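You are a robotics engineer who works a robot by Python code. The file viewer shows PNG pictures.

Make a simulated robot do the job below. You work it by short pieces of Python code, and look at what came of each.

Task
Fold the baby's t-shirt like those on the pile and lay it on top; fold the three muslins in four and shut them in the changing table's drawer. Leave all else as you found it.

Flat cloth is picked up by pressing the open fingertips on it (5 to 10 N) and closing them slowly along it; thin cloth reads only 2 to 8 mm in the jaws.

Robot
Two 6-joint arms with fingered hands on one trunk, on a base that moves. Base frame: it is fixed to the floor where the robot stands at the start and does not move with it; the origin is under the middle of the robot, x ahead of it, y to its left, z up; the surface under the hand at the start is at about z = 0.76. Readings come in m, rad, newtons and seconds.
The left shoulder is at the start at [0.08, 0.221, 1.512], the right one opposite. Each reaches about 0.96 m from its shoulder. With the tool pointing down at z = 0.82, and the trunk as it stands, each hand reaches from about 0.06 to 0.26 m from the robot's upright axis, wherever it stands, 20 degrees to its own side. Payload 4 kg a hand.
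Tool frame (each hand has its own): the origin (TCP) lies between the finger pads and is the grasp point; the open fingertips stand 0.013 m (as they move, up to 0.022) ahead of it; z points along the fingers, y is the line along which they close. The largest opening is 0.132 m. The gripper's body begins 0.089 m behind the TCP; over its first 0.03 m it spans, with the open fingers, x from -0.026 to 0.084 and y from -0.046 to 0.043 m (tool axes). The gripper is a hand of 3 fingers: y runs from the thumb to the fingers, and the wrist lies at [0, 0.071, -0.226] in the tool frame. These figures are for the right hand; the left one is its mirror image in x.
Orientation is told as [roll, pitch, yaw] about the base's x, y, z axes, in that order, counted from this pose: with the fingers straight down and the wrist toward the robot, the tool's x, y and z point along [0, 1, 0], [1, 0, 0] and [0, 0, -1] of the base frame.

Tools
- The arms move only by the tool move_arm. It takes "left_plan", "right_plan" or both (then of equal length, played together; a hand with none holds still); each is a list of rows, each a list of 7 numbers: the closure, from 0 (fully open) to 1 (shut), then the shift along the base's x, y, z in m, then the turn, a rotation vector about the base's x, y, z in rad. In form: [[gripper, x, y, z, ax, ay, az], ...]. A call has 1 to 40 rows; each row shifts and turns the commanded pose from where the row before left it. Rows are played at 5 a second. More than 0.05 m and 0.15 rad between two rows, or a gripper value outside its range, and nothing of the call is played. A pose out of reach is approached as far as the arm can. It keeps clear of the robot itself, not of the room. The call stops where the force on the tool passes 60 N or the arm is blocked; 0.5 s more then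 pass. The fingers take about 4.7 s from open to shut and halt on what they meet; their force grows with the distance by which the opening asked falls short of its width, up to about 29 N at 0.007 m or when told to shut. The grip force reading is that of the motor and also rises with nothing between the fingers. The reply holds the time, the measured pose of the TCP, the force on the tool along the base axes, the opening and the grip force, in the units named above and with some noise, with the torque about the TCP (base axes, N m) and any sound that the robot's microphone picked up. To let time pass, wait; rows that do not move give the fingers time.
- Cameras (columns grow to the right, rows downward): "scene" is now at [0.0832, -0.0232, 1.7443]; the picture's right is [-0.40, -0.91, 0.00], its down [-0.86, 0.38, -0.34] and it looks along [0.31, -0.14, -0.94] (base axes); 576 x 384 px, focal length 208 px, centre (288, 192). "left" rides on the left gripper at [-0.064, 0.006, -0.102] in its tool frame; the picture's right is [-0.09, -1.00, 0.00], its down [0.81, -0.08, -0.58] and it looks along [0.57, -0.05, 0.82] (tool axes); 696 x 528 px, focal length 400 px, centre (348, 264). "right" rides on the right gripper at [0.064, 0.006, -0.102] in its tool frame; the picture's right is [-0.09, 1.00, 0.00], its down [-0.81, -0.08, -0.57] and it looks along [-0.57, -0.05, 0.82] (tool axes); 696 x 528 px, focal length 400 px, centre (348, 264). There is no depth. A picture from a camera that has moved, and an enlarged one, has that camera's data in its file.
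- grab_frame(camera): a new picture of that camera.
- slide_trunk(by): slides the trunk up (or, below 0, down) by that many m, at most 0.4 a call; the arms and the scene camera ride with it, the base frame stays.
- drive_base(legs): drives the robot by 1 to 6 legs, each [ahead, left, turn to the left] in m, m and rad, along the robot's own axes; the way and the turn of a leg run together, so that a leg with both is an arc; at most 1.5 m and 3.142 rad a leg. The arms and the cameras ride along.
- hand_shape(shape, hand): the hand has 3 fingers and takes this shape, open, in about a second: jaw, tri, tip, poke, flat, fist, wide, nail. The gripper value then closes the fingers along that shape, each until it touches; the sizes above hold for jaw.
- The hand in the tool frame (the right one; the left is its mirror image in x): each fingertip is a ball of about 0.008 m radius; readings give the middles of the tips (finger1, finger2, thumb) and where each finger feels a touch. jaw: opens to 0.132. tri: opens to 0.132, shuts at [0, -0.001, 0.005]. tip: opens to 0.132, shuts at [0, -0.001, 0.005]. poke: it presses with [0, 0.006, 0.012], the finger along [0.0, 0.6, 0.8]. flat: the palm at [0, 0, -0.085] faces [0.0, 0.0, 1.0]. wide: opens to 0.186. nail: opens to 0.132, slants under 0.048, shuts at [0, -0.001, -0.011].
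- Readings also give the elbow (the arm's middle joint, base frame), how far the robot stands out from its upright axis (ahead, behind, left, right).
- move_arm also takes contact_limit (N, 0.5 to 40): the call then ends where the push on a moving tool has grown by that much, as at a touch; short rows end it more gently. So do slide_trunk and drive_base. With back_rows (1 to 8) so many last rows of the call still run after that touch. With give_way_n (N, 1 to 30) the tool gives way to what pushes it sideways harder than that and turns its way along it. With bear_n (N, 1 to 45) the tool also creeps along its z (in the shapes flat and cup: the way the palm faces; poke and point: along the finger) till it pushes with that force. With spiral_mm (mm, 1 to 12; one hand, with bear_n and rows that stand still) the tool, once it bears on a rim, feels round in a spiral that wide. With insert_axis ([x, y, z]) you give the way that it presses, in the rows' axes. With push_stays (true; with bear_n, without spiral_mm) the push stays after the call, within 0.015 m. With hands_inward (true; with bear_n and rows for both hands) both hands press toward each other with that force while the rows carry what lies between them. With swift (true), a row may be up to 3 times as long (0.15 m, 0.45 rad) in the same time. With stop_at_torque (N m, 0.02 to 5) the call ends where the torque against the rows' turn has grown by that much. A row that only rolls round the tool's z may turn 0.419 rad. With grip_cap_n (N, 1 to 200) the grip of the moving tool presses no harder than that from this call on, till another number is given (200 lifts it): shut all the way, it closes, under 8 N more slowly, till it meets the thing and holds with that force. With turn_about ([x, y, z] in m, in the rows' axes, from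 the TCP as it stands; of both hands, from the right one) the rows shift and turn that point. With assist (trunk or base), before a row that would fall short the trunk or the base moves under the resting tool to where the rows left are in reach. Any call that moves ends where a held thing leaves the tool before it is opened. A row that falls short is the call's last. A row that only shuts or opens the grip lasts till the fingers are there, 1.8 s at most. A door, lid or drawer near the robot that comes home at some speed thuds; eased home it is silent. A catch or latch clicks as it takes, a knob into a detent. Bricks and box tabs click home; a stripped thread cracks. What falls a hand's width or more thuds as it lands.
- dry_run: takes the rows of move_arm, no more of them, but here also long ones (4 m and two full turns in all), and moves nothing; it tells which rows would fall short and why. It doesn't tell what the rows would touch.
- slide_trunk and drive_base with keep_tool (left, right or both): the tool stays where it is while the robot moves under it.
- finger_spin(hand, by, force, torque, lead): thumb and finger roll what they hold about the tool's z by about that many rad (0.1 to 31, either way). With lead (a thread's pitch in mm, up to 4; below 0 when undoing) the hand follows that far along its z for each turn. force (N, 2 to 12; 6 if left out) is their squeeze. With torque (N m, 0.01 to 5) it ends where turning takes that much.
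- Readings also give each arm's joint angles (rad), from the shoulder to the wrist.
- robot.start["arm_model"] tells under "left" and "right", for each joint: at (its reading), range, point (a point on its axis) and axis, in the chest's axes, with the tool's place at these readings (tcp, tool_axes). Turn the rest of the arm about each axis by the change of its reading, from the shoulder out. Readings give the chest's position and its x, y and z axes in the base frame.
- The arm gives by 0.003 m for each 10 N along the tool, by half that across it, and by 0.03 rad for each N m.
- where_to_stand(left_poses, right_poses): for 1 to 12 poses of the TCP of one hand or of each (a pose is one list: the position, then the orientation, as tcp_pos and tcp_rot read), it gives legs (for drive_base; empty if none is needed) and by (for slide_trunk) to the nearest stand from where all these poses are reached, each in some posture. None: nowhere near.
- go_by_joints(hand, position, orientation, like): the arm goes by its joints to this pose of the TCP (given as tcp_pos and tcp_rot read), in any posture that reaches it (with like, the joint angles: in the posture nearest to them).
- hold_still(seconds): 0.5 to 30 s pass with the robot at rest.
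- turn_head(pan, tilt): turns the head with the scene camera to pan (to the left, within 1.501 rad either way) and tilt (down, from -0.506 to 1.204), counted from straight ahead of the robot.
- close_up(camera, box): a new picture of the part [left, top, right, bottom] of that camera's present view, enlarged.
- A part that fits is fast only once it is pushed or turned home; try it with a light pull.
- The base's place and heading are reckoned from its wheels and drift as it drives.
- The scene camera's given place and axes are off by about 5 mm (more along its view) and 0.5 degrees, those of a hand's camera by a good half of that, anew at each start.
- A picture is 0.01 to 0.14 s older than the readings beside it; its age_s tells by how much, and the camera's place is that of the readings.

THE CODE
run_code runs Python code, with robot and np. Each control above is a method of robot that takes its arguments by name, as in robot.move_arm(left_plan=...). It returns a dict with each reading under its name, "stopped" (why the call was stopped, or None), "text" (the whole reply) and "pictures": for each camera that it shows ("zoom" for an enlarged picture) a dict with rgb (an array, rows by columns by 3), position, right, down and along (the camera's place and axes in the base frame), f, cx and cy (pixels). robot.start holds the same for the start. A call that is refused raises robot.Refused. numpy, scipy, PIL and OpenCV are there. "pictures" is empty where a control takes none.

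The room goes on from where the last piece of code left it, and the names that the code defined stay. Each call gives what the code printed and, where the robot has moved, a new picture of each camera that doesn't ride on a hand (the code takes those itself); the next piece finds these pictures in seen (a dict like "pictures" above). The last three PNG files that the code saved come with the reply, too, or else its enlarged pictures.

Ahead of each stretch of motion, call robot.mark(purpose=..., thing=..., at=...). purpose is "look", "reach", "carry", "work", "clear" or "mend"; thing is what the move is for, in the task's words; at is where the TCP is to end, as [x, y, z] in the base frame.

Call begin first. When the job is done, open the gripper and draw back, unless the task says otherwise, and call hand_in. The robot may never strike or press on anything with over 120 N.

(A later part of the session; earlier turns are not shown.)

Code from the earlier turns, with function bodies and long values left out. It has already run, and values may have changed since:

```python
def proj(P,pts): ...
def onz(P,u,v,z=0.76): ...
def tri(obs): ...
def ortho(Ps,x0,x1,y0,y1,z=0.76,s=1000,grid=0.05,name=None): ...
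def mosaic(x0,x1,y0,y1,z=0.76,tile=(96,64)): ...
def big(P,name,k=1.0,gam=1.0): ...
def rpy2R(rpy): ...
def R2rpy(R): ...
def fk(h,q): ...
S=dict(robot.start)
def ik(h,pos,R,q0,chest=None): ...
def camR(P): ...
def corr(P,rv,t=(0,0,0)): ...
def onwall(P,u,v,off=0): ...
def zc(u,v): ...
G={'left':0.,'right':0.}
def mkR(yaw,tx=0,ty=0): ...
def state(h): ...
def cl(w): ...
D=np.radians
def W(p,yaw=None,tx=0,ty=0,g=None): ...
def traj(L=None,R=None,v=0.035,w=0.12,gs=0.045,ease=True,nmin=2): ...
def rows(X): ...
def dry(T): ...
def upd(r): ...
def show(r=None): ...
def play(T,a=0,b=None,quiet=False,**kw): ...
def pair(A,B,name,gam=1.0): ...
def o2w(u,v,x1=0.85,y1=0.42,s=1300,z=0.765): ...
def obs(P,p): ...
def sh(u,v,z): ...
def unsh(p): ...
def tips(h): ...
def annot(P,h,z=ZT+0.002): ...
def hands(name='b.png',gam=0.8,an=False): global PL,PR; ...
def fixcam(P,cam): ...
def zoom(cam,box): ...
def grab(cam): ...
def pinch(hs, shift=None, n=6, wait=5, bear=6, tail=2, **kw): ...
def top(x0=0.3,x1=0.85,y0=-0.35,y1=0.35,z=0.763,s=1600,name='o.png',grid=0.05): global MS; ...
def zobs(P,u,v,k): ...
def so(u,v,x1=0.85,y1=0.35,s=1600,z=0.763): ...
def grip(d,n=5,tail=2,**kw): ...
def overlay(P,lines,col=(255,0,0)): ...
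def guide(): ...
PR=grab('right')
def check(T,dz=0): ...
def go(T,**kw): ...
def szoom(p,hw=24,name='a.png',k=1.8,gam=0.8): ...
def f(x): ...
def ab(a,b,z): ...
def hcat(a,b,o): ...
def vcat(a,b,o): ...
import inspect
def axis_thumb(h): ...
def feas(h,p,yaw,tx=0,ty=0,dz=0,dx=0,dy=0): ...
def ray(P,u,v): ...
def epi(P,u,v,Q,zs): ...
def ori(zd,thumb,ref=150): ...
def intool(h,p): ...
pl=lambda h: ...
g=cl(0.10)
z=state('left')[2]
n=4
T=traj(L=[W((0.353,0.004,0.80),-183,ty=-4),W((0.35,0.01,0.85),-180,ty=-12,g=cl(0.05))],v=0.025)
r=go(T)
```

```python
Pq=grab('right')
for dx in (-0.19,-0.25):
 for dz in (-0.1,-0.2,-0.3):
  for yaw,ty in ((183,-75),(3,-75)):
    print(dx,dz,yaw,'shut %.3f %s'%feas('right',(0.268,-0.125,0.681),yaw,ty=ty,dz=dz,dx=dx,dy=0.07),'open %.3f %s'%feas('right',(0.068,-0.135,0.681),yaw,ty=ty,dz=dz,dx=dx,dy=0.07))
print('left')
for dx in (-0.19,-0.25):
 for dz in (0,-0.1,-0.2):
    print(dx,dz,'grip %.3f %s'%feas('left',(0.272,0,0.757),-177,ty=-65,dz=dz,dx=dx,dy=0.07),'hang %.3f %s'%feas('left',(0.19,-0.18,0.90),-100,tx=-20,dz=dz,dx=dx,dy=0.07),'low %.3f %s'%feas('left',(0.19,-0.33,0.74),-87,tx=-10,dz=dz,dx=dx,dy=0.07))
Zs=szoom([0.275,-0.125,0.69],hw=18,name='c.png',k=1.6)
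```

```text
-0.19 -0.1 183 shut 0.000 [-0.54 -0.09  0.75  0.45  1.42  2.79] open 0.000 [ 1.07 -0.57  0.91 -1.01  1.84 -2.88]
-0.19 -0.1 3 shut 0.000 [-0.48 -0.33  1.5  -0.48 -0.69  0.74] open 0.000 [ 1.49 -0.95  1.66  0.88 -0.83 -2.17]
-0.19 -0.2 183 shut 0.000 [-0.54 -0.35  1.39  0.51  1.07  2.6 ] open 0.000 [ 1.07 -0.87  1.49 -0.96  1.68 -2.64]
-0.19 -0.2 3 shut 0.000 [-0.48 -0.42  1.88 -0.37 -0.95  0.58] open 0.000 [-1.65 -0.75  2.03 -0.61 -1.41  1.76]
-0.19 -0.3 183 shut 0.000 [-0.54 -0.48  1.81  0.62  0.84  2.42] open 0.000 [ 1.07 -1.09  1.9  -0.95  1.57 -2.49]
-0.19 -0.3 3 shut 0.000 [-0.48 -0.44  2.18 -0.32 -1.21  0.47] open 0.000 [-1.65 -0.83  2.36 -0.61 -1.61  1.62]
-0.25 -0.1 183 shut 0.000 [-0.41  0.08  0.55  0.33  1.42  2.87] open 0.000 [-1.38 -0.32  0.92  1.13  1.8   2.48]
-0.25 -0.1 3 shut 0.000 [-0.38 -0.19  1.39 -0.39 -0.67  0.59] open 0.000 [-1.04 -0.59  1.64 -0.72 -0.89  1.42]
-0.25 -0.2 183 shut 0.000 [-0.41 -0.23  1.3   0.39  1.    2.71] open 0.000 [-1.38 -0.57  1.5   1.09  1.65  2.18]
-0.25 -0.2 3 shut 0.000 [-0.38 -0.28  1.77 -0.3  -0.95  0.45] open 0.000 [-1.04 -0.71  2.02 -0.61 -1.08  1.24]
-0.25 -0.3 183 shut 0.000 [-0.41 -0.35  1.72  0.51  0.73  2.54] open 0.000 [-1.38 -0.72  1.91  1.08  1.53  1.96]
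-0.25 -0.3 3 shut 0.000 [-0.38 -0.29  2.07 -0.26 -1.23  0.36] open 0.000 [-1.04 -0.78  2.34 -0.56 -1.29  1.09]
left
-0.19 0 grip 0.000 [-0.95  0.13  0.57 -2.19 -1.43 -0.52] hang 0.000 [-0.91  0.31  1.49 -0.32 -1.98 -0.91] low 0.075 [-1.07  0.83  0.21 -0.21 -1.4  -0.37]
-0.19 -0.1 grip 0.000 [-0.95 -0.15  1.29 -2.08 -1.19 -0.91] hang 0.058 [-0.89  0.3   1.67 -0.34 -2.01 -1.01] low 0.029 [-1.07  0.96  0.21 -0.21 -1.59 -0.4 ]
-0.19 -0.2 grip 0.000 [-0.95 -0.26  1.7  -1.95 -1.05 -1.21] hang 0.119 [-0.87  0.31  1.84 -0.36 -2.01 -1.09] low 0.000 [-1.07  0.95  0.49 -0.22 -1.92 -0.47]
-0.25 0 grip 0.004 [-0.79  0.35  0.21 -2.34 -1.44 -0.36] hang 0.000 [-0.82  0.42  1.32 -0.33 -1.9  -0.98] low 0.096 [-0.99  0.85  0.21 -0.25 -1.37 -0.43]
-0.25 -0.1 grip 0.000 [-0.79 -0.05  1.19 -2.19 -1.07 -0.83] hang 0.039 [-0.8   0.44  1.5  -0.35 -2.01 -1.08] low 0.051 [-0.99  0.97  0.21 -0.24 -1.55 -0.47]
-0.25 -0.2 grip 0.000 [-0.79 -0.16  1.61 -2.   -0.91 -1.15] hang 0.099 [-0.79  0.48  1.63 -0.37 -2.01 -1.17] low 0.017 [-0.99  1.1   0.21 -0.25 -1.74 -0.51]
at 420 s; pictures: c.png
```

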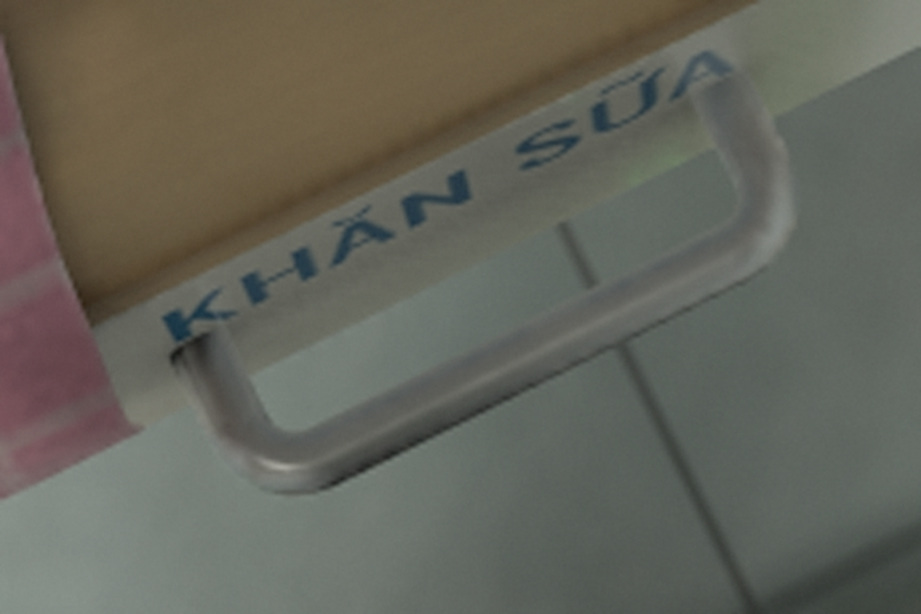

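```python
for dx in (-0.22,-0.25):
 for dz in (0,-0.05):
    kw=dict(dz=dz,dx=dx,dy=0.07)
    print(dx,dz,'shut %.3f %s'%feas('right',(0.268,-0.125,0.681),3,ty=-75,**kw),'open %.3f %s'%feas('right',(0.068,-0.135,0.681),3,ty=-75,**kw))
    print('   grip %.3f %s'%feas('right',(0.272,0,0.757),183,ty=-65,**kw),'hang %.3f %s'%feas('right',(0.19,-0.06,0.90),95,tx=25,**kw),'low %.3f %s'%feas('right',(0.19,0.08,0.75),93,tx=20,**kw))
p1=onz(*zobs(Zs,300,467,1.6),0.681);p2=onz(*zobs(Zs,762,243,1.6),0.681);print(p1.round(4),p2.round(4))
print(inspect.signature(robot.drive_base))
```

```text
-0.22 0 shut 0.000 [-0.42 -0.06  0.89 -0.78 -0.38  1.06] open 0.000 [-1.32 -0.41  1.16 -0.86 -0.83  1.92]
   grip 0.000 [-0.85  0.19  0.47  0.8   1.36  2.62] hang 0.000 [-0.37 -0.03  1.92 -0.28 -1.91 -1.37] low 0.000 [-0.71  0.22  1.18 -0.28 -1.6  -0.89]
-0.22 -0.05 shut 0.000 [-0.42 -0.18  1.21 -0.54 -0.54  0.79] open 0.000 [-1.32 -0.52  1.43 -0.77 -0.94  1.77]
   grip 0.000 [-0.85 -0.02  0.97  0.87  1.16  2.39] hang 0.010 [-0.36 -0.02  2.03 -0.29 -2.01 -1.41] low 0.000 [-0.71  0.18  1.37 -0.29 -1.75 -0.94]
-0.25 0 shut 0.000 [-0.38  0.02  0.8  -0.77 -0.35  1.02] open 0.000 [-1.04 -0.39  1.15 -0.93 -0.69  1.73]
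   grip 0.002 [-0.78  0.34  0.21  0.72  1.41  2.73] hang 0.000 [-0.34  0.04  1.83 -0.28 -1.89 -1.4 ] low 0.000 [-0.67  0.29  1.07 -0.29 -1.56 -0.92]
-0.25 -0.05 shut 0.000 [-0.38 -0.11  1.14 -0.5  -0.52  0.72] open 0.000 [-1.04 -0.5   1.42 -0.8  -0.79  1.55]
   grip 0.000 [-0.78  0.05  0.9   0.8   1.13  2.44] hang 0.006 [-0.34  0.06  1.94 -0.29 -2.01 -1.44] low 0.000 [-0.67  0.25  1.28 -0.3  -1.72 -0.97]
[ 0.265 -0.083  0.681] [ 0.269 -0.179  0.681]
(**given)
at 420 s; pictures: none, as the robot has not moved
```

```python
robot.mark(purpose='reach',thing="changing table's drawer",at=[0.125,-0.27,0.889])
t0=S['clock']
r=robot.drive_base(legs=[[-0.05,0.06,0],[-0.185,0.008,0]]);upd(r);show(r);print(S['clock']-t0,S['robot x, y, heading'],[l for l in r['text'].split('\n')][-4:])
hands('b.png')
top(0.15,0.6,-0.55,0.35,0.762,1400,'o.png')
```

```text
left [0.115 0.08  0.848] yaw -180.2 tilt -0.2 -12.3 F [0.4, 0.0, -0.1] w 0.0508 gf 0.0 q [-0.7  -0.45  2.03 -0.69 -0.93 -2.2 ]
right [ 0.126 -0.271  0.888] yaw 158.0 tilt -0.0 0.2 F [0.1, 0.0, -0.1] w 0.0545 gf 0.1 q [ 0.09 -0.41  2.18 -0.21 -1.11 -2.83]
2.8999999999999773 [-0.2471, 0.0, -0.01] ['stands out: [0.44, 0.29, 0.38, 0.35]', 'chest position: [-0.245, -0.001, 1.4417]', 'chest axes: [[1.0, -0.0044, -0.0008], [0.0044, 1.0, 0.0001], [0.0008, -0.0001, 1.0]]', 'head pan, tilt: [-0.415, 1.223]']
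at 422 s; pictures: scene, b.png, o.png
```

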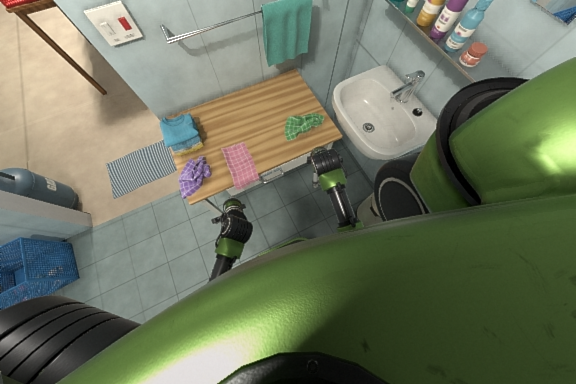

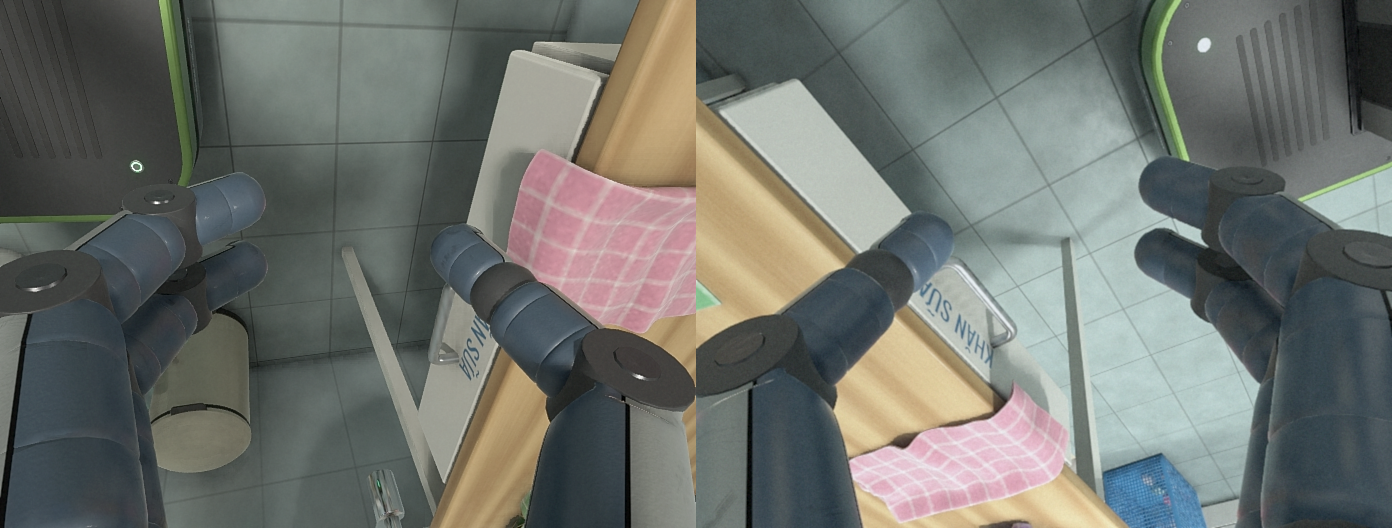

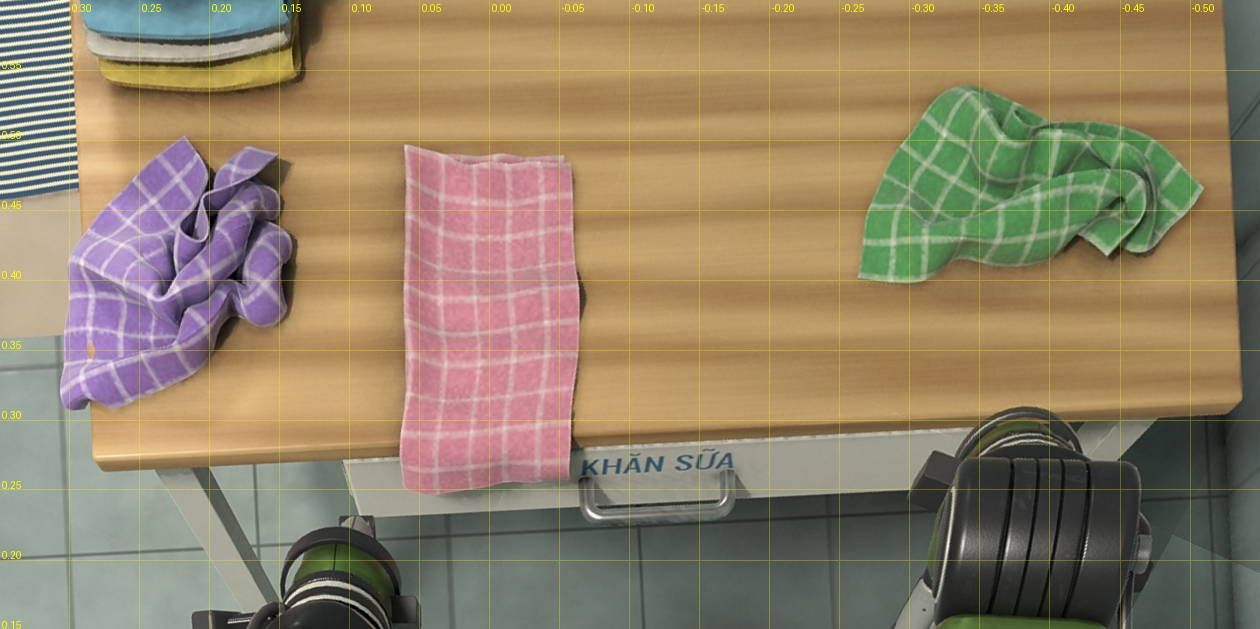

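```python
Zs_old=Zs
Zh=szoom([0.275,-0.125,0.69],hw=18,name='c.png',k=1.6)
Z2=zoom('right',[200,245,400,470]);big(Z2,'a.png',1.3,0.8)
Z1=zoom('left',[410,130,690,380]);big(Z1,'d.png',1.3,0.8)
```

```text
at 422 s; pictures: c.png, a.png, d.png
```

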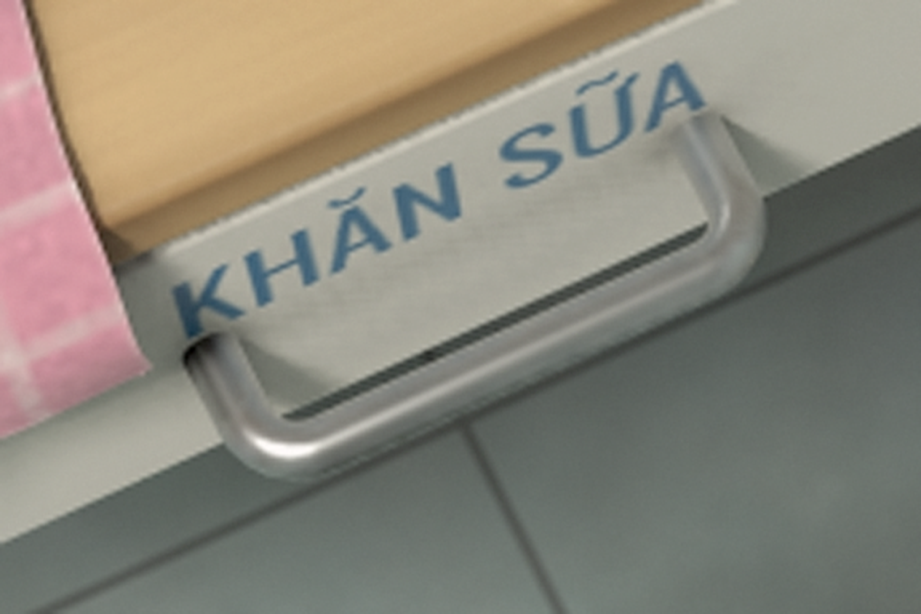

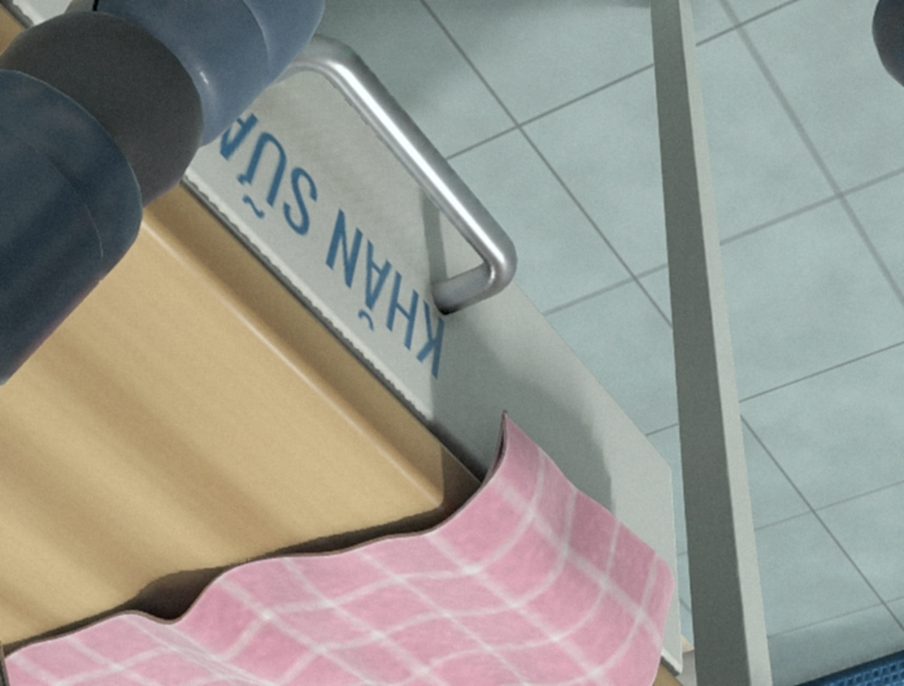

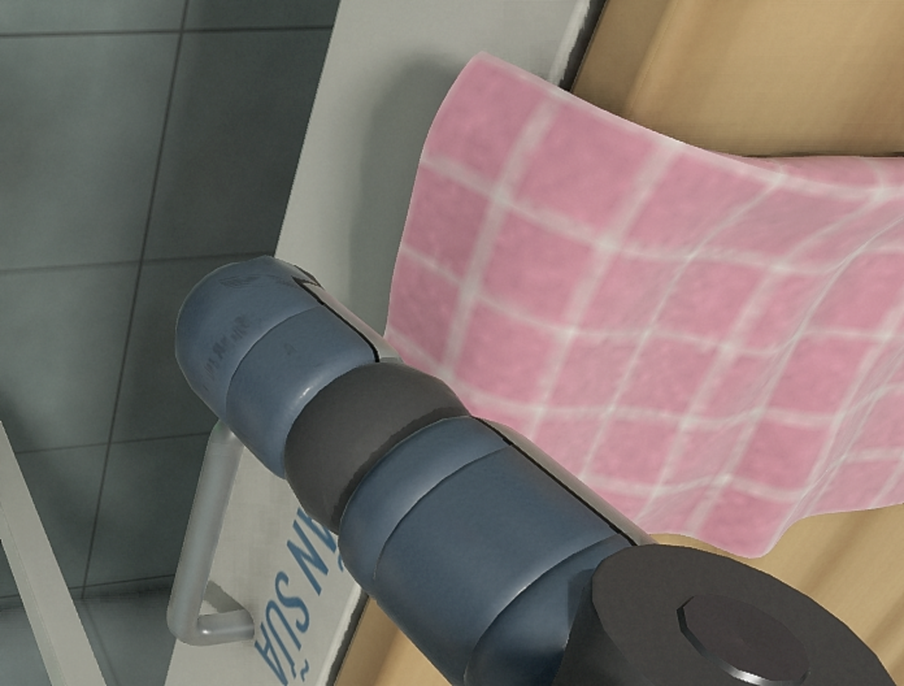

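```python
def T3(nm,obs):
    p,e=tri(obs);print(nm,p.round(4),np.round(e,4));return p
hl=T3('bar left bend',[zobs(Zh,283,452,1.6),zobs(Z2,503,265,1.3)])
hr=T3('bar right bend',[zobs(Zh,738,252,1.6),zobs(Z2,338,58,1.3),zobs(Z1,186,622,1.3)])
pl_=T3('post left foot',[zobs(Zh,205,350,1.6),zobs(Z2,440,297,1.3)])
pr_=T3('post right foot',[zobs(Zh,697,125,1.6),zobs(Z1,252,625,1.3)])
cR=T3('strip right corner',[zobs(Zh,150,372,1.6),zobs(Z2,505,411,1.3)])
cL=T3('strip left corner',[zobs(Z1,480,53,1.3),zobs(Z2,673,578,1.3)])
kt=T3('K top',[zobs(Zh,172,290,1.6),zobs(Z2,437,376,1.3)])
```

```text
bar left bend [ 0.263 -0.077  0.689] [0. 0.]
bar right bend [ 0.268 -0.175  0.684] [0.004 0.003 0.002]
post left foot [ 0.292 -0.071  0.685] [0. 0.]
post right foot [ 0.3   -0.183  0.681] [0. 0.]
strip right corner [ 0.27  -0.058  0.733] [0. 0.]
strip left corner [0.27  0.068 0.723] [0.001 0.001]
K top [ 0.291 -0.068  0.719] [0. 0.]
at 422 s; pictures: none, as the robot has not moved
```

```python
robot.mark(purpose='reach',thing="drawer's handle",at=[0.267,-0.127,0.684])
g=cl(0.036)
OH=(3,3.9,-74.9)
T=traj(R=[W((0.16,-0.21,0.83),100,2,-32,g=cl(0.045)),W((0.185,-0.15,0.745),40,3,-62,g=g),W((0.205,-0.13,0.70),*OH,g=g),W((0.235,-0.1287,0.688),*OH,g=g)],
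       L=[W((0.12,0.15,0.87),-176,ty=-12),W((0.13,0.21,0.885),-170,ty=-12),W((0.135,0.235,0.89),-166,ty=-12),W((0.136,0.24,0.89),-165,ty=-12)],v=0.025,w=0.135)
ok=check(T);dry(T)
```

```text
left rows 31 err 0.000@31 qmin [-0.7  -0.55  2.03 -0.69 -0.93 -2.79] qmax [ 0.01 -0.45  2.2  -0.23 -0.79 -2.21] dq 0.03 wrist x -0.00..0.02
right rows 31 err 0.000@2 qmin [-0.54 -0.47  1.01 -0.91 -1.31 -2.83] qmax [ 0.1  -0.14  2.18 -0.2  -0.34  0.89] dq 0.19 wrist x 0.00..0.06
every row is in reach
left fingertips at the last pose, as now bent (base frame): [[0.102, 0.243, 0.878], [0.108, 0.22, 0.879], [0.168, 0.249, 0.893]]
right fingertips at the last pose, as now bent (base frame): [[0.249, -0.116, 0.721], [0.249, -0.14, 0.721], [0.229, -0.129, 0.651]]
at 422 s; pictures: scene
```

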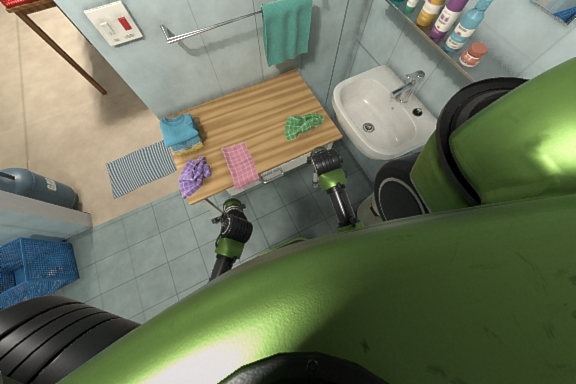

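```python
r=go(T)
hands('b.png')
Zh=szoom([0.26,-0.125,0.69],hw=22,name='c.png',k=1.6)
print(tips('right').round(3))
```

```text
left rows 31 err 0.000@31 qmin [-0.7  -0.55  2.03 -0.69 -0.93 -2.79] qmax [ 0.01 -0.45  2.2  -0.23 -0.79 -2.21] dq 0.03 wrist x -0.00..0.02
right rows 31 err 0.000@2 qmin [-0.54 -0.47  1.01 -0.91 -1.31 -2.83] qmax [ 0.1  -0.14  2.18 -0.2  -0.34  0.89] dq 0.19 wrist x 0.00..0.06
left [0.136 0.24  0.89 ] yaw -165.0 tilt 0.2 -12.1 F [0.6, -0.4, 0.5] w 0.0508 gf 0.0 q [ 0.02 -0.53  2.2  -0.23 -0.79 -2.79]
right [ 0.234 -0.129  0.689] yaw 3.1 tilt 3.9 -74.7 F [-2.5, -2.7, 1.5] w 0.0371 gf 0.0 q [-0.39 -0.15  1.02 -0.6  -0.35  0.85]
[[ 0.245 -0.116  0.713]
 [ 0.247 -0.14   0.712]
 [ 0.231 -0.129  0.662]]
at 429 s; pictures: scene, b.png, c.png
```

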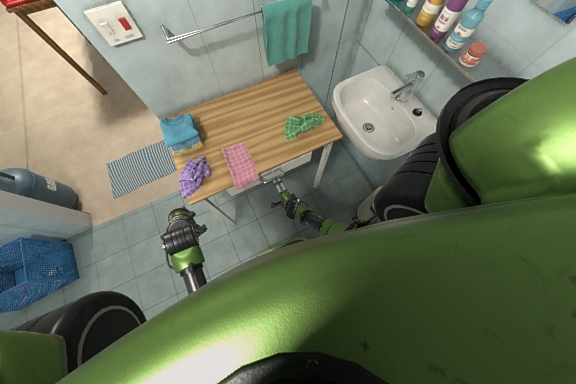

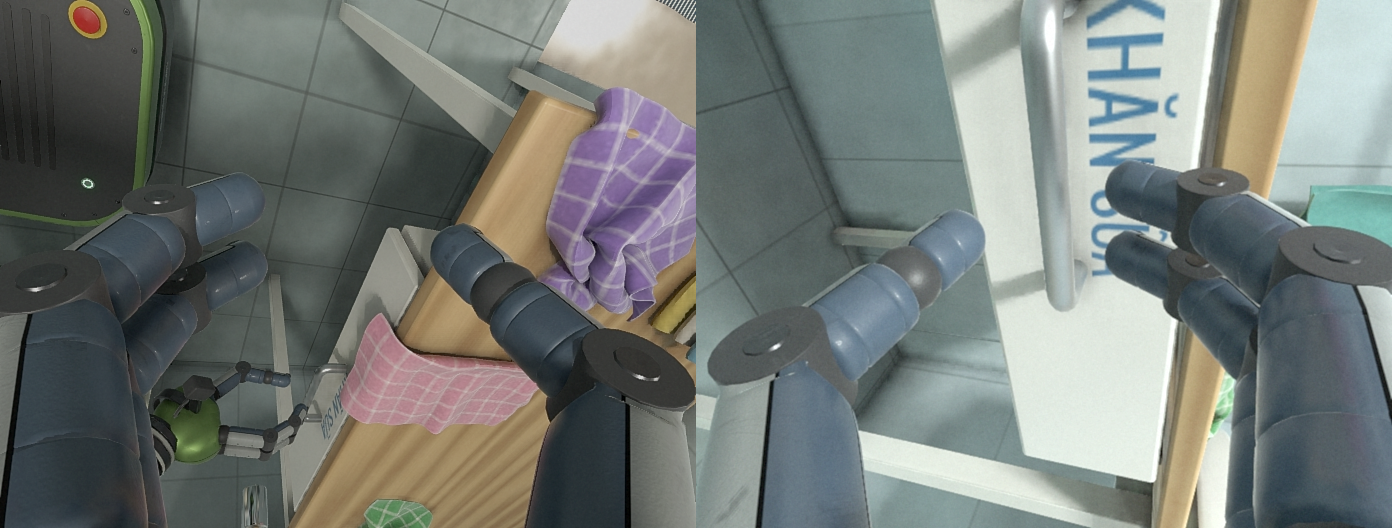

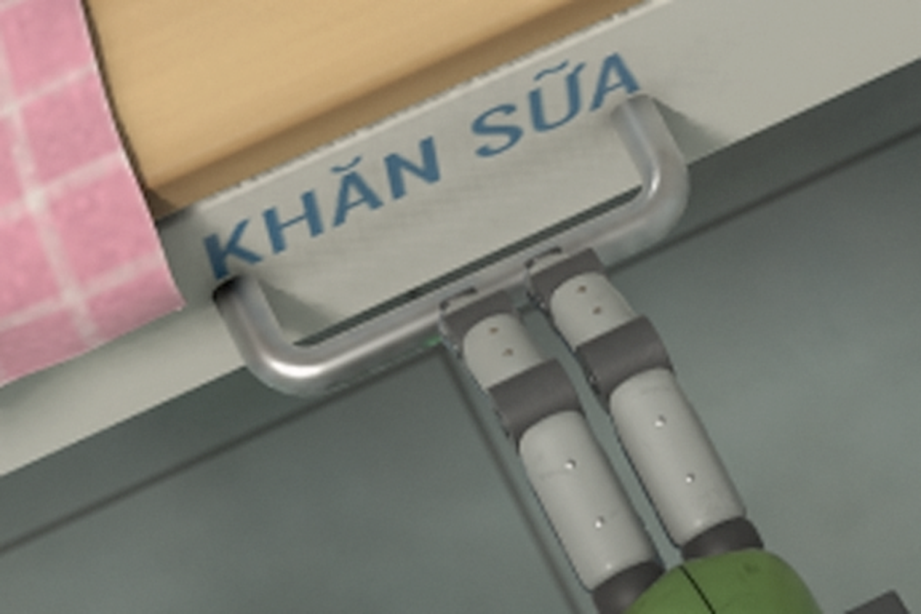

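```python
for y,x in ((-0.09,0.263),(-0.127,0.265),(-0.17,0.267)):
    print([proj(PR,[x,y,z])[0].round(0).tolist() for z in (0.680,0.684,0.688)])
# height of the bar from the hand camera, taking x from the scene camera
d=ray(PR,1053-696,170);t=(0.265-PR['position'][0])/d[0];pb=PR['position']+t*d;print(pb.round(4))
zb=float(np.clip(pb[2],0.679,0.689))
T=traj(R=[W((0.255,-0.128,zb+0.001),*OH,g=cl(0.03)),W((0.268,-0.127,zb),*OH,g=cl(0.024))],v=0.012)
r=go(T,contact_limit=5)
robot.mark(purpose='work',thing="drawer's handle, grip",at=[0.268,-0.127,zb])
if not r['stopped']:
    r=grip({'right':1.0},n=2,tail=3,grip_cap_n=200);print(S['right_fingertips'],tips('right').round(3))
hands('b.png')
```

```text
[[341.0, 82.0], [354.0, 82.0], [366.0, 81.0]]
[[351.0, 191.0], [362.0, 191.0], [373.0, 191.0]]
[[360.0, 283.0], [369.0, 284.0], [378.0, 285.0]]
[ 0.265 -0.119  0.683]
right rows 5 err 0.000@4 qmin [-0.39 -0.15  0.88 -0.6  -0.35  0.81] qmax [-0.35 -0.04  1.02 -0.59 -0.3   0.83] dq 0.04 wrist x 0.04..0.07
left [0.136 0.241 0.89 ] yaw -165.0 tilt 0.2 -12.1 F [1.0, 0.1, 0.3] w 0.0508 gf 0.0 q [ 0.02 -0.53  2.2  -0.23 -0.79 -2.79]
right [ 0.268 -0.127  0.682] yaw 2.7 tilt 3.9 -74.9 F [-2.5, -3.5, 1.6] w 0.0246 gf 0.1 q [-0.35 -0.05  0.89 -0.58 -0.29  0.81]
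left [0.137 0.241 0.89 ] yaw -165.0 tilt 0.2 -12.1 F [0.8, -0.3, 0.1] w 0.0508 gf 0.0 q [ 0.02 -0.53  2.21 -0.23 -0.79 -2.79]
right [ 0.27  -0.127  0.68 ] yaw 2.8 tilt 3.9 -74.9 F [3.0, -1.5, -2.4] w 0.0023 gf 29.4 q [-0.34 -0.04  0.87 -0.6  -0.29  0.82]
[[0.0123, 0.0, 0.0022], [-0.0126, 0.0009, 0.0028], [0.0003, -0.004, 0.0017]] [[ 0.272 -0.115  0.68 ]
 [ 0.274 -0.14   0.681]
 [ 0.271 -0.127  0.676]]
at 434 s; pictures: scene, b.png
```

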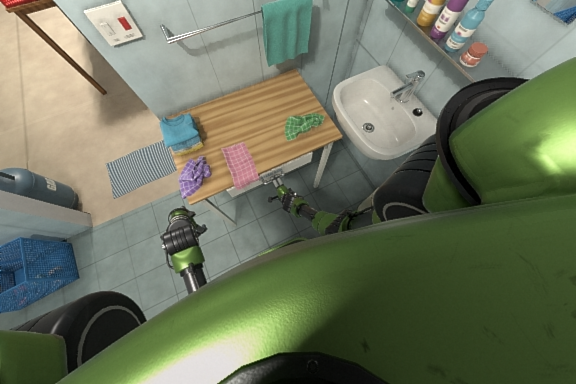

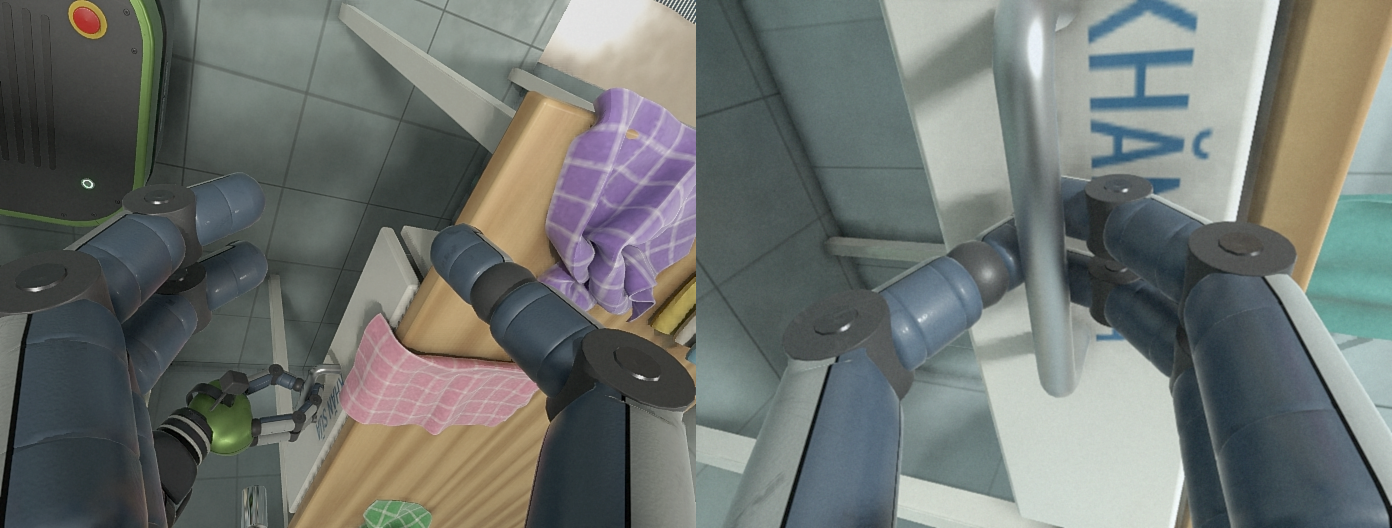

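```python
u=np.array([-np.cos(D(3)),-np.sin(D(3)),0]);p0=state('right')[:3].copy()
robot.mark(purpose='work',thing="changing table's drawer, pull open",at=(p0+0.195*u).tolist())
Tfull=traj(R=[W(p0+0.195*u,*OH)],v=0.015);check(Tfull);dry(Tfull)
r=play(Tfull,0,5,give_way_n=8)
hands('b.png')
```

```text
right rows 15 err 0.000@4 qmin [-1.04 -0.42  0.86 -0.98 -0.62  0.81] qmax [-0.34 -0.03  1.17 -0.59 -0.29  1.77] dq 0.10 wrist x -0.12..0.07
every row is in reach
right fingertips at the last pose, as now bent (base frame): [[0.074, -0.126, 0.683], [0.076, -0.15, 0.683], [0.073, -0.138, 0.678]]
left [0.137 0.241 0.89 ] yaw -165.0 tilt 0.2 -12.1 F [0.9, -0.3, 0.1] w 0.0508 gf 0.1 q [ 0.02 -0.53  2.2  -0.23 -0.79 -2.79]
right [ 0.21 -0.13  0.68] yaw 2.7 tilt 4.0 -75.0 F [3.7, -0.6, -2.9] w 0.0023 gf 28.8 q [-0.44 -0.18  1.02 -0.71 -0.32  1.  ]
at 436 s; pictures: scene, b.png
```

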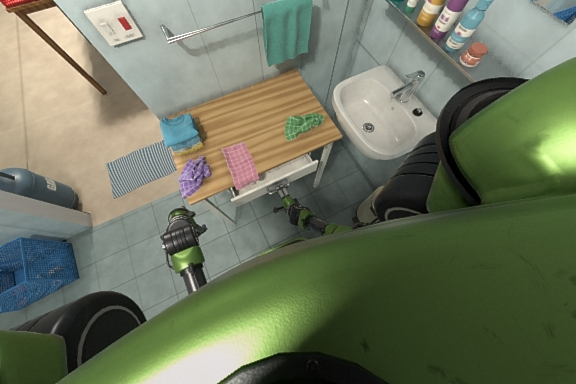

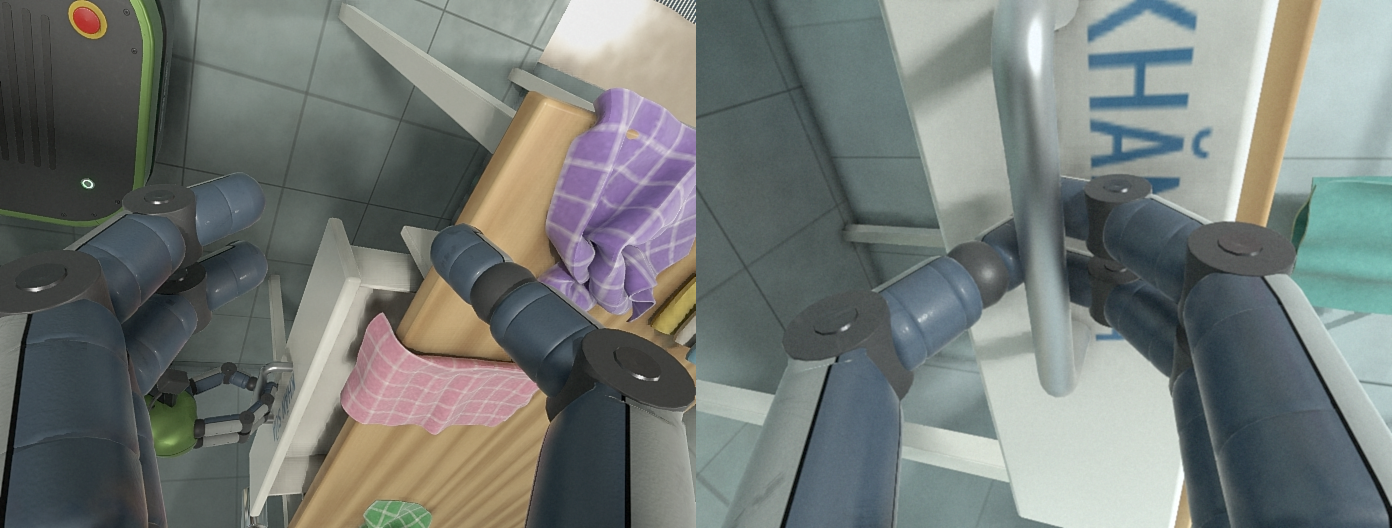

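```python
T=traj(R=[W(p0+0.195*u,*OH)],v=0.015)
r=go(T,give_way_n=8,contact_limit=15)
hands('b.png')
top(0.0,0.5,-0.42,0.2,0.645,1700,'o.png')
```

```text
right rows 12 err 0.000@9 qmin [-1.04 -0.42  1.01 -0.98 -0.61  1.  ] qmax [-0.43 -0.18  1.17 -0.71 -0.32  1.77] dq 0.10 wrist x -0.12..0.01
left [0.136 0.241 0.89 ] yaw -165.0 tilt 0.2 -12.1 F [0.7, -0.3, 0.2] w 0.0508 gf 0.2 q [ 0.02 -0.53  2.2  -0.23 -0.79 -2.79]
right [ 0.076 -0.136  0.68 ] yaw 3.2 tilt 3.9 -75.4 F [4.0, 1.7, -1.0] w 0.002 gf 29.0 q [-1.08 -0.42  1.16 -0.99 -0.64  1.81]
at 442 s; pictures: scene, b.png, o.png
```

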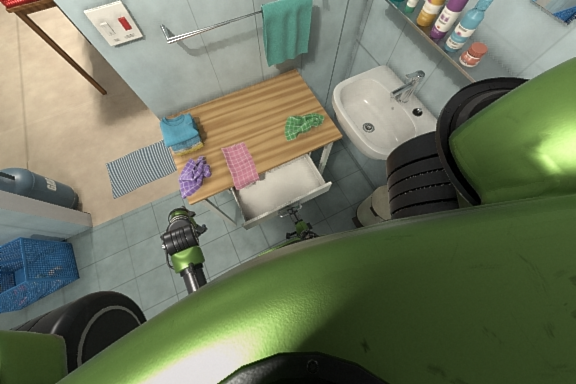

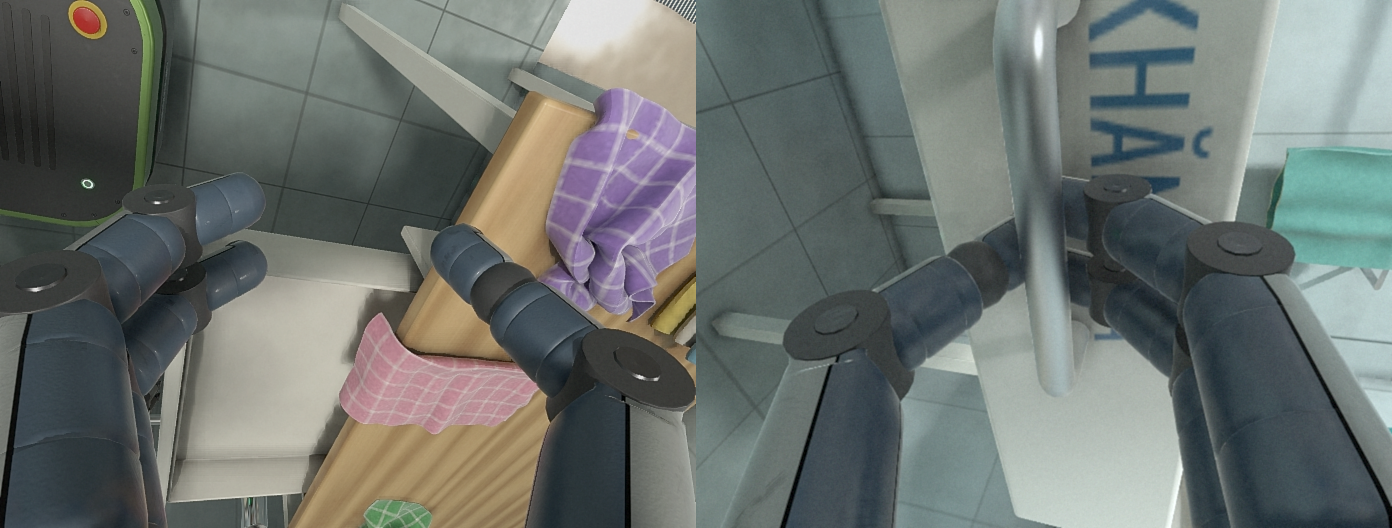

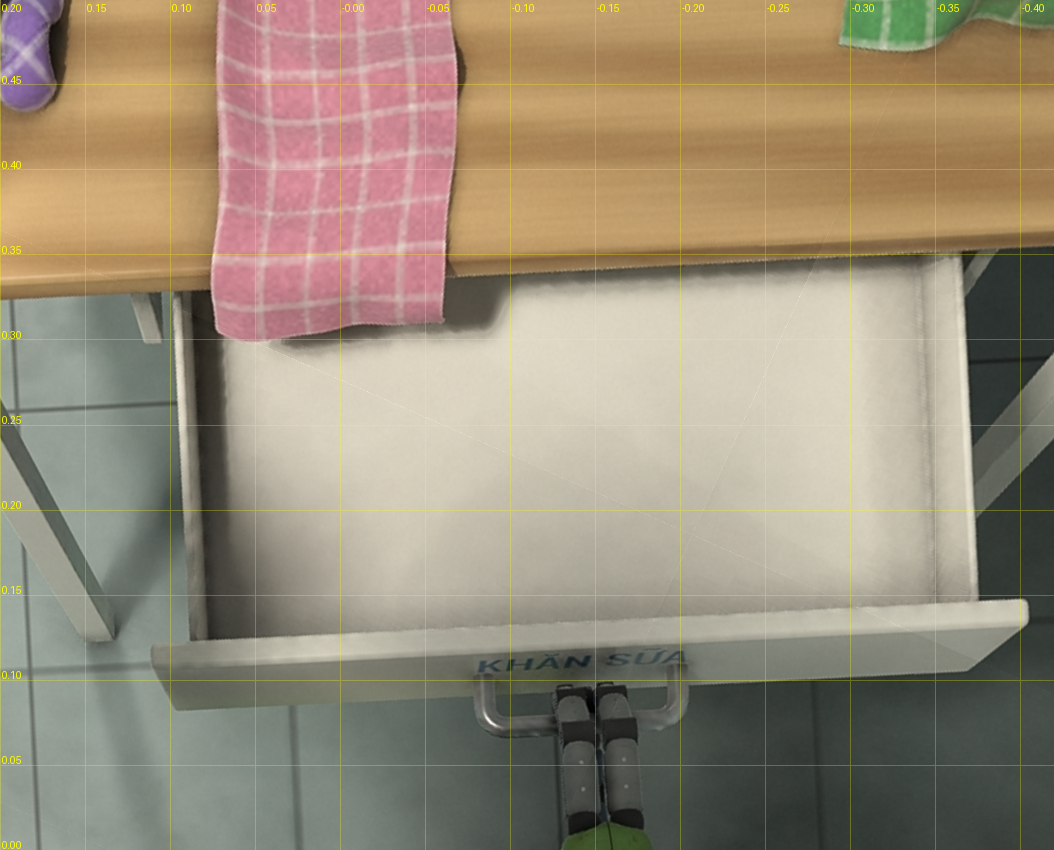

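```python
Z1=zoom('left',[150,410,350,528]);big(Z1,'a.png',1.3,0.8)
Zr=szoom([0.2,-0.33,0.68],hw=30,name='c.png',k=1.6)
Zl=szoom([0.2,0.07,0.68],hw=30,name='d.png',k=1.6)
```

```text
at 442 s; pictures: a.png, c.png, d.png
```

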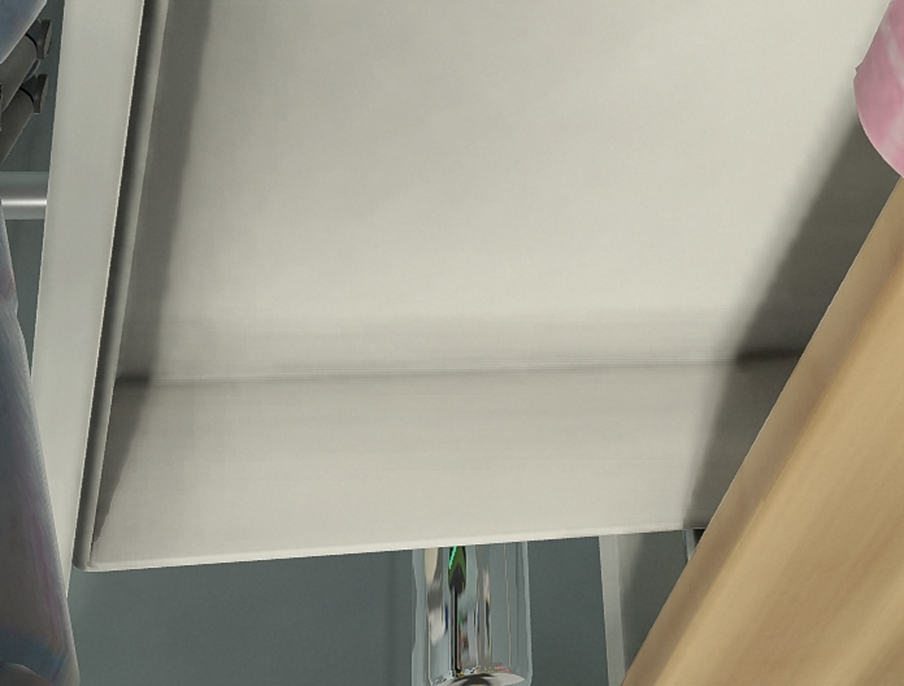

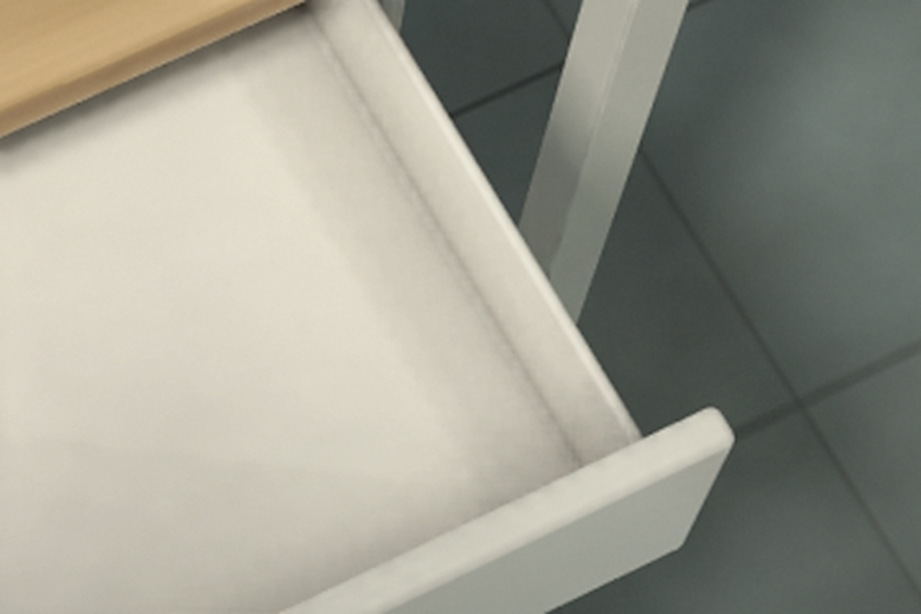

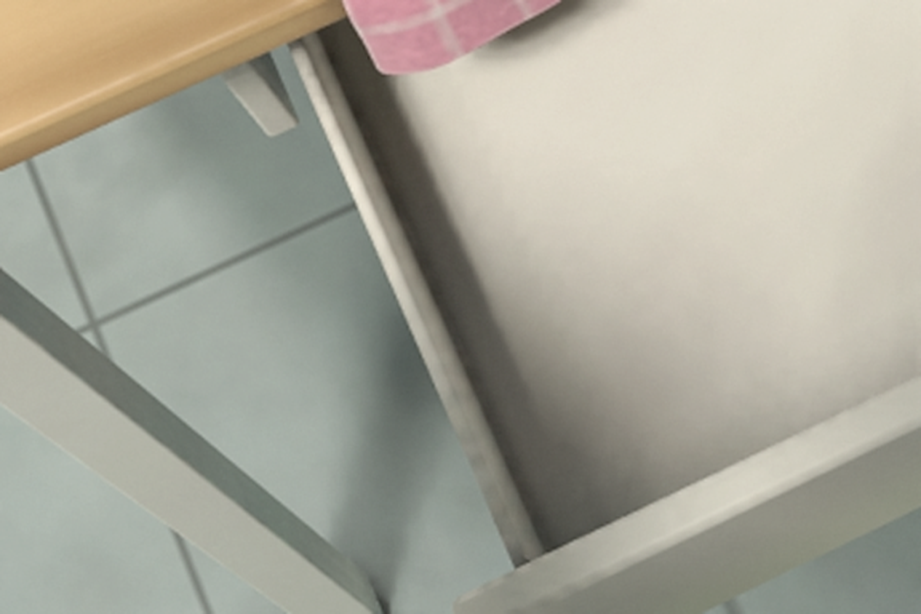

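```python
def line2(P,a,b,Q,pts):
    n=np.cross(ray(P,*a),ray(P,*b));out=[]
    for uv in pts:
        d=ray(Q,*uv);t=(P['position']-Q['position'])@n/(d@n);out.append(Q['position']+t*d)
    return np.array(out)
f=lambda u,v,k:(u/k,v/k)
print('floor/right wall',line2(Z1,f(150,383,1.3),f(740,357,1.3),Zr,[f(320,30,1.6),f(575,455,1.6)]).round(4))
print('right wall top inner',line2(Z1,f(95,562,1.3),f(690,522,1.3),Zr,[f(372,10,1.6),f(628,435,1.6)]).round(4))
for uv in ((318,40),(543,550)): print('left wall top inner',onz(*zobs(Zl,*uv,1.6),0.708).round(4))
print('front top inner',onz(*zobs(Zr,640,437,1.6),0.733).round(4),onz(*zobs(Zl,543,553,1.6),0.733).round(4))
```

```text
floor/right wall [[ 0.334 -0.339  0.653]
 [ 0.148 -0.348  0.653]]
right wall top inner [[ 0.306 -0.341  0.711]
 [ 0.13  -0.35   0.709]]
left wall top inner [0.296 0.082 0.708]
left wall top inner [0.108 0.072 0.708]
front top inner [ 0.121 -0.345  0.733] [0.1   0.07  0.733]
at 442 s; pictures: none, as the robot has not moved
```

```python
p1=state('right')[:3].copy()
OS=(3,3.4,-65)
T=traj(R=[W(p1+[0.001,0,0.002],*OH,g=cl(0.03)),W(p1+[-0.022,-0.002,0.012],3,3.7,-71,g=cl(0.034)),W((0.045,-0.138,0.76),3,3,-56,g=cl(0.04)),W((0.09,-0.11,0.83),3,3,-52,g=cl(0.05)),W((0.19,-0.03,0.82),3,3.2,-58,g=cl(0.06)),W((0.245,0.004,0.76),*OS,g=cl(0.062)),W((0.262,0.005,0.748),*OS,g=cl(0.062))],v=0.025,w=0.1,gs=0.04)
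ok=check(T);dry(T)
for X in T['right'][::2]:
    R_=mkR(*X[3:6]);w=0.132*(1-X[6]);print(X[:3].round(3),'thumb tip',(X[:3]+R_@[0,-w/2-0.008,0.004]).round(3),'knuckle',(X[:3]+R_@[0,-w/2-0.05,-0.04]).round(3),'fingers',(X[:3]+R_@[0,w/2+0.008,0.005]).round(3))
```

```text
right rows 25 err 0.000@11 qmin [-1.17 -0.66  1.16 -0.99 -1.29  0.67] qmax [-0.7  -0.02  2.02 -0.13 -0.62  1.8 ] dq 0.33 wrist x -0.13..0.09
every row is in reach
right fingertips at the last pose, as now bent (base frame): [[0.261, 0.014, 0.748], [0.262, -0.01, 0.749], [0.259, 0.002, 0.745]]
[ 0.076 -0.136  0.68 ] thumb tip [ 0.077 -0.136  0.672] knuckle [ 0.024 -0.139  0.642] fingers [ 0.082 -0.135  0.687]
[ 0.076 -0.136  0.681] thumb tip [ 0.077 -0.136  0.669] knuckle [ 0.024 -0.139  0.639] fingers [ 0.084 -0.135  0.69 ]
[ 0.076 -0.136  0.681] thumb tip [ 0.076 -0.136  0.664] knuckle [ 0.023 -0.139  0.634] fingers [ 0.086 -0.135  0.696]
[ 0.077 -0.136  0.682] thumb tip [ 0.075 -0.136  0.66 ] knuckle [ 0.022 -0.139  0.631] fingers [ 0.087 -0.135  0.701]
[ 0.053 -0.138  0.695] thumb tip [ 0.048 -0.138  0.67 ] knuckle [-0.008 -0.141  0.645] fingers [ 0.066 -0.137  0.717]
[ 0.045 -0.138  0.744] thumb tip [ 0.034 -0.139  0.719] knuckle [-0.025 -0.142  0.707] fingers [ 0.064 -0.137  0.765]
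[ 0.055 -0.132  0.794] thumb tip [ 0.04  -0.133  0.767] knuckle [-0.02  -0.136  0.759] fingers [ 0.076 -0.131  0.815]
[ 0.086 -0.113  0.829] thumb tip [ 0.069 -0.114  0.801] knuckle [ 0.009 -0.117  0.795] fingers [ 0.11  -0.112  0.852]
[ 0.12  -0.087  0.829] thumb tip [ 0.102 -0.087  0.799] knuckle [ 0.042 -0.091  0.791] fingers [ 0.145 -0.085  0.854]
[ 0.161 -0.053  0.825] thumb tip [ 0.143 -0.054  0.792] knuckle [ 0.083 -0.057  0.782] fingers [ 0.185 -0.051  0.853]
[ 0.197 -0.025  0.817] thumb tip [ 0.18  -0.026  0.783] knuckle [ 0.121 -0.029  0.769] fingers [ 0.221 -0.024  0.847]
[ 0.225 -0.003  0.783] thumb tip [ 0.212 -0.004  0.746] knuckle [ 0.154 -0.007  0.728] fingers [ 0.247 -0.002  0.816]
[0.255 0.005 0.753] thumb tip [0.242 0.004 0.716] knuckle [0.185 0.001 0.696] fingers [0.276 0.006 0.786]
at 442 s; pictures: scene
```

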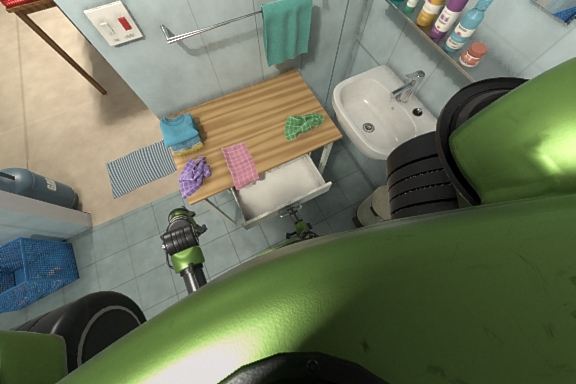

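```python
robot.mark(purpose='reach',thing="pink muslin, overhanging end",at=[0.262,0.005,0.748])
T=traj(R=[W(p1+[-0.001,0,0.002],*OH,g=cl(0.032)),W(p1+[-0.024,-0.002,0.010],3,3.7,-71,g=cl(0.036)),W((0.043,-0.138,0.76),3,3,-56,g=cl(0.04)),W((0.09,-0.11,0.83),3,3,-52,g=cl(0.05)),W((0.19,-0.03,0.82),3,3.2,-58,g=cl(0.06)),W((0.245,0.004,0.76),*OS,g=cl(0.062)),W((0.262,0.005,0.748),*OS,g=cl(0.062))],v=0.025,w=0.1,gs=0.035)
r=go(T)
hands('b.png')
print(tips('right').round(3))
Z1=zoom('left',[270,270,450,440]);big(Z1,'a.png',1.3,0.8)
```

```text
right rows 26 err 0.000@1 qmin [-1.2  -0.66  1.16 -0.99 -1.29  0.66] qmax [-0.7  -0.02  2.02 -0.13 -0.62  1.8 ] dq 0.31 wrist x -0.14..0.09
left [0.136 0.241 0.89 ] yaw -165.0 tilt 0.2 -12.1 F [0.7, -0.4, 0.1] w 0.0508 gf 0.0 q [ 0.02 -0.53  2.2  -0.23 -0.79 -2.79]
right [0.259 0.002 0.75 ] yaw 2.9 tilt 2.9 -64.6 F [-2.4, -2.5, 1.4] w 0.0618 gf 0.0 q [-0.71 -0.03  1.24 -0.34 -0.9   0.83]
[[ 0.28   0.015  0.783]
 [ 0.281 -0.008  0.783]
 [ 0.245  0.001  0.711]]
at 449 s; pictures: scene, b.png, a.png
```

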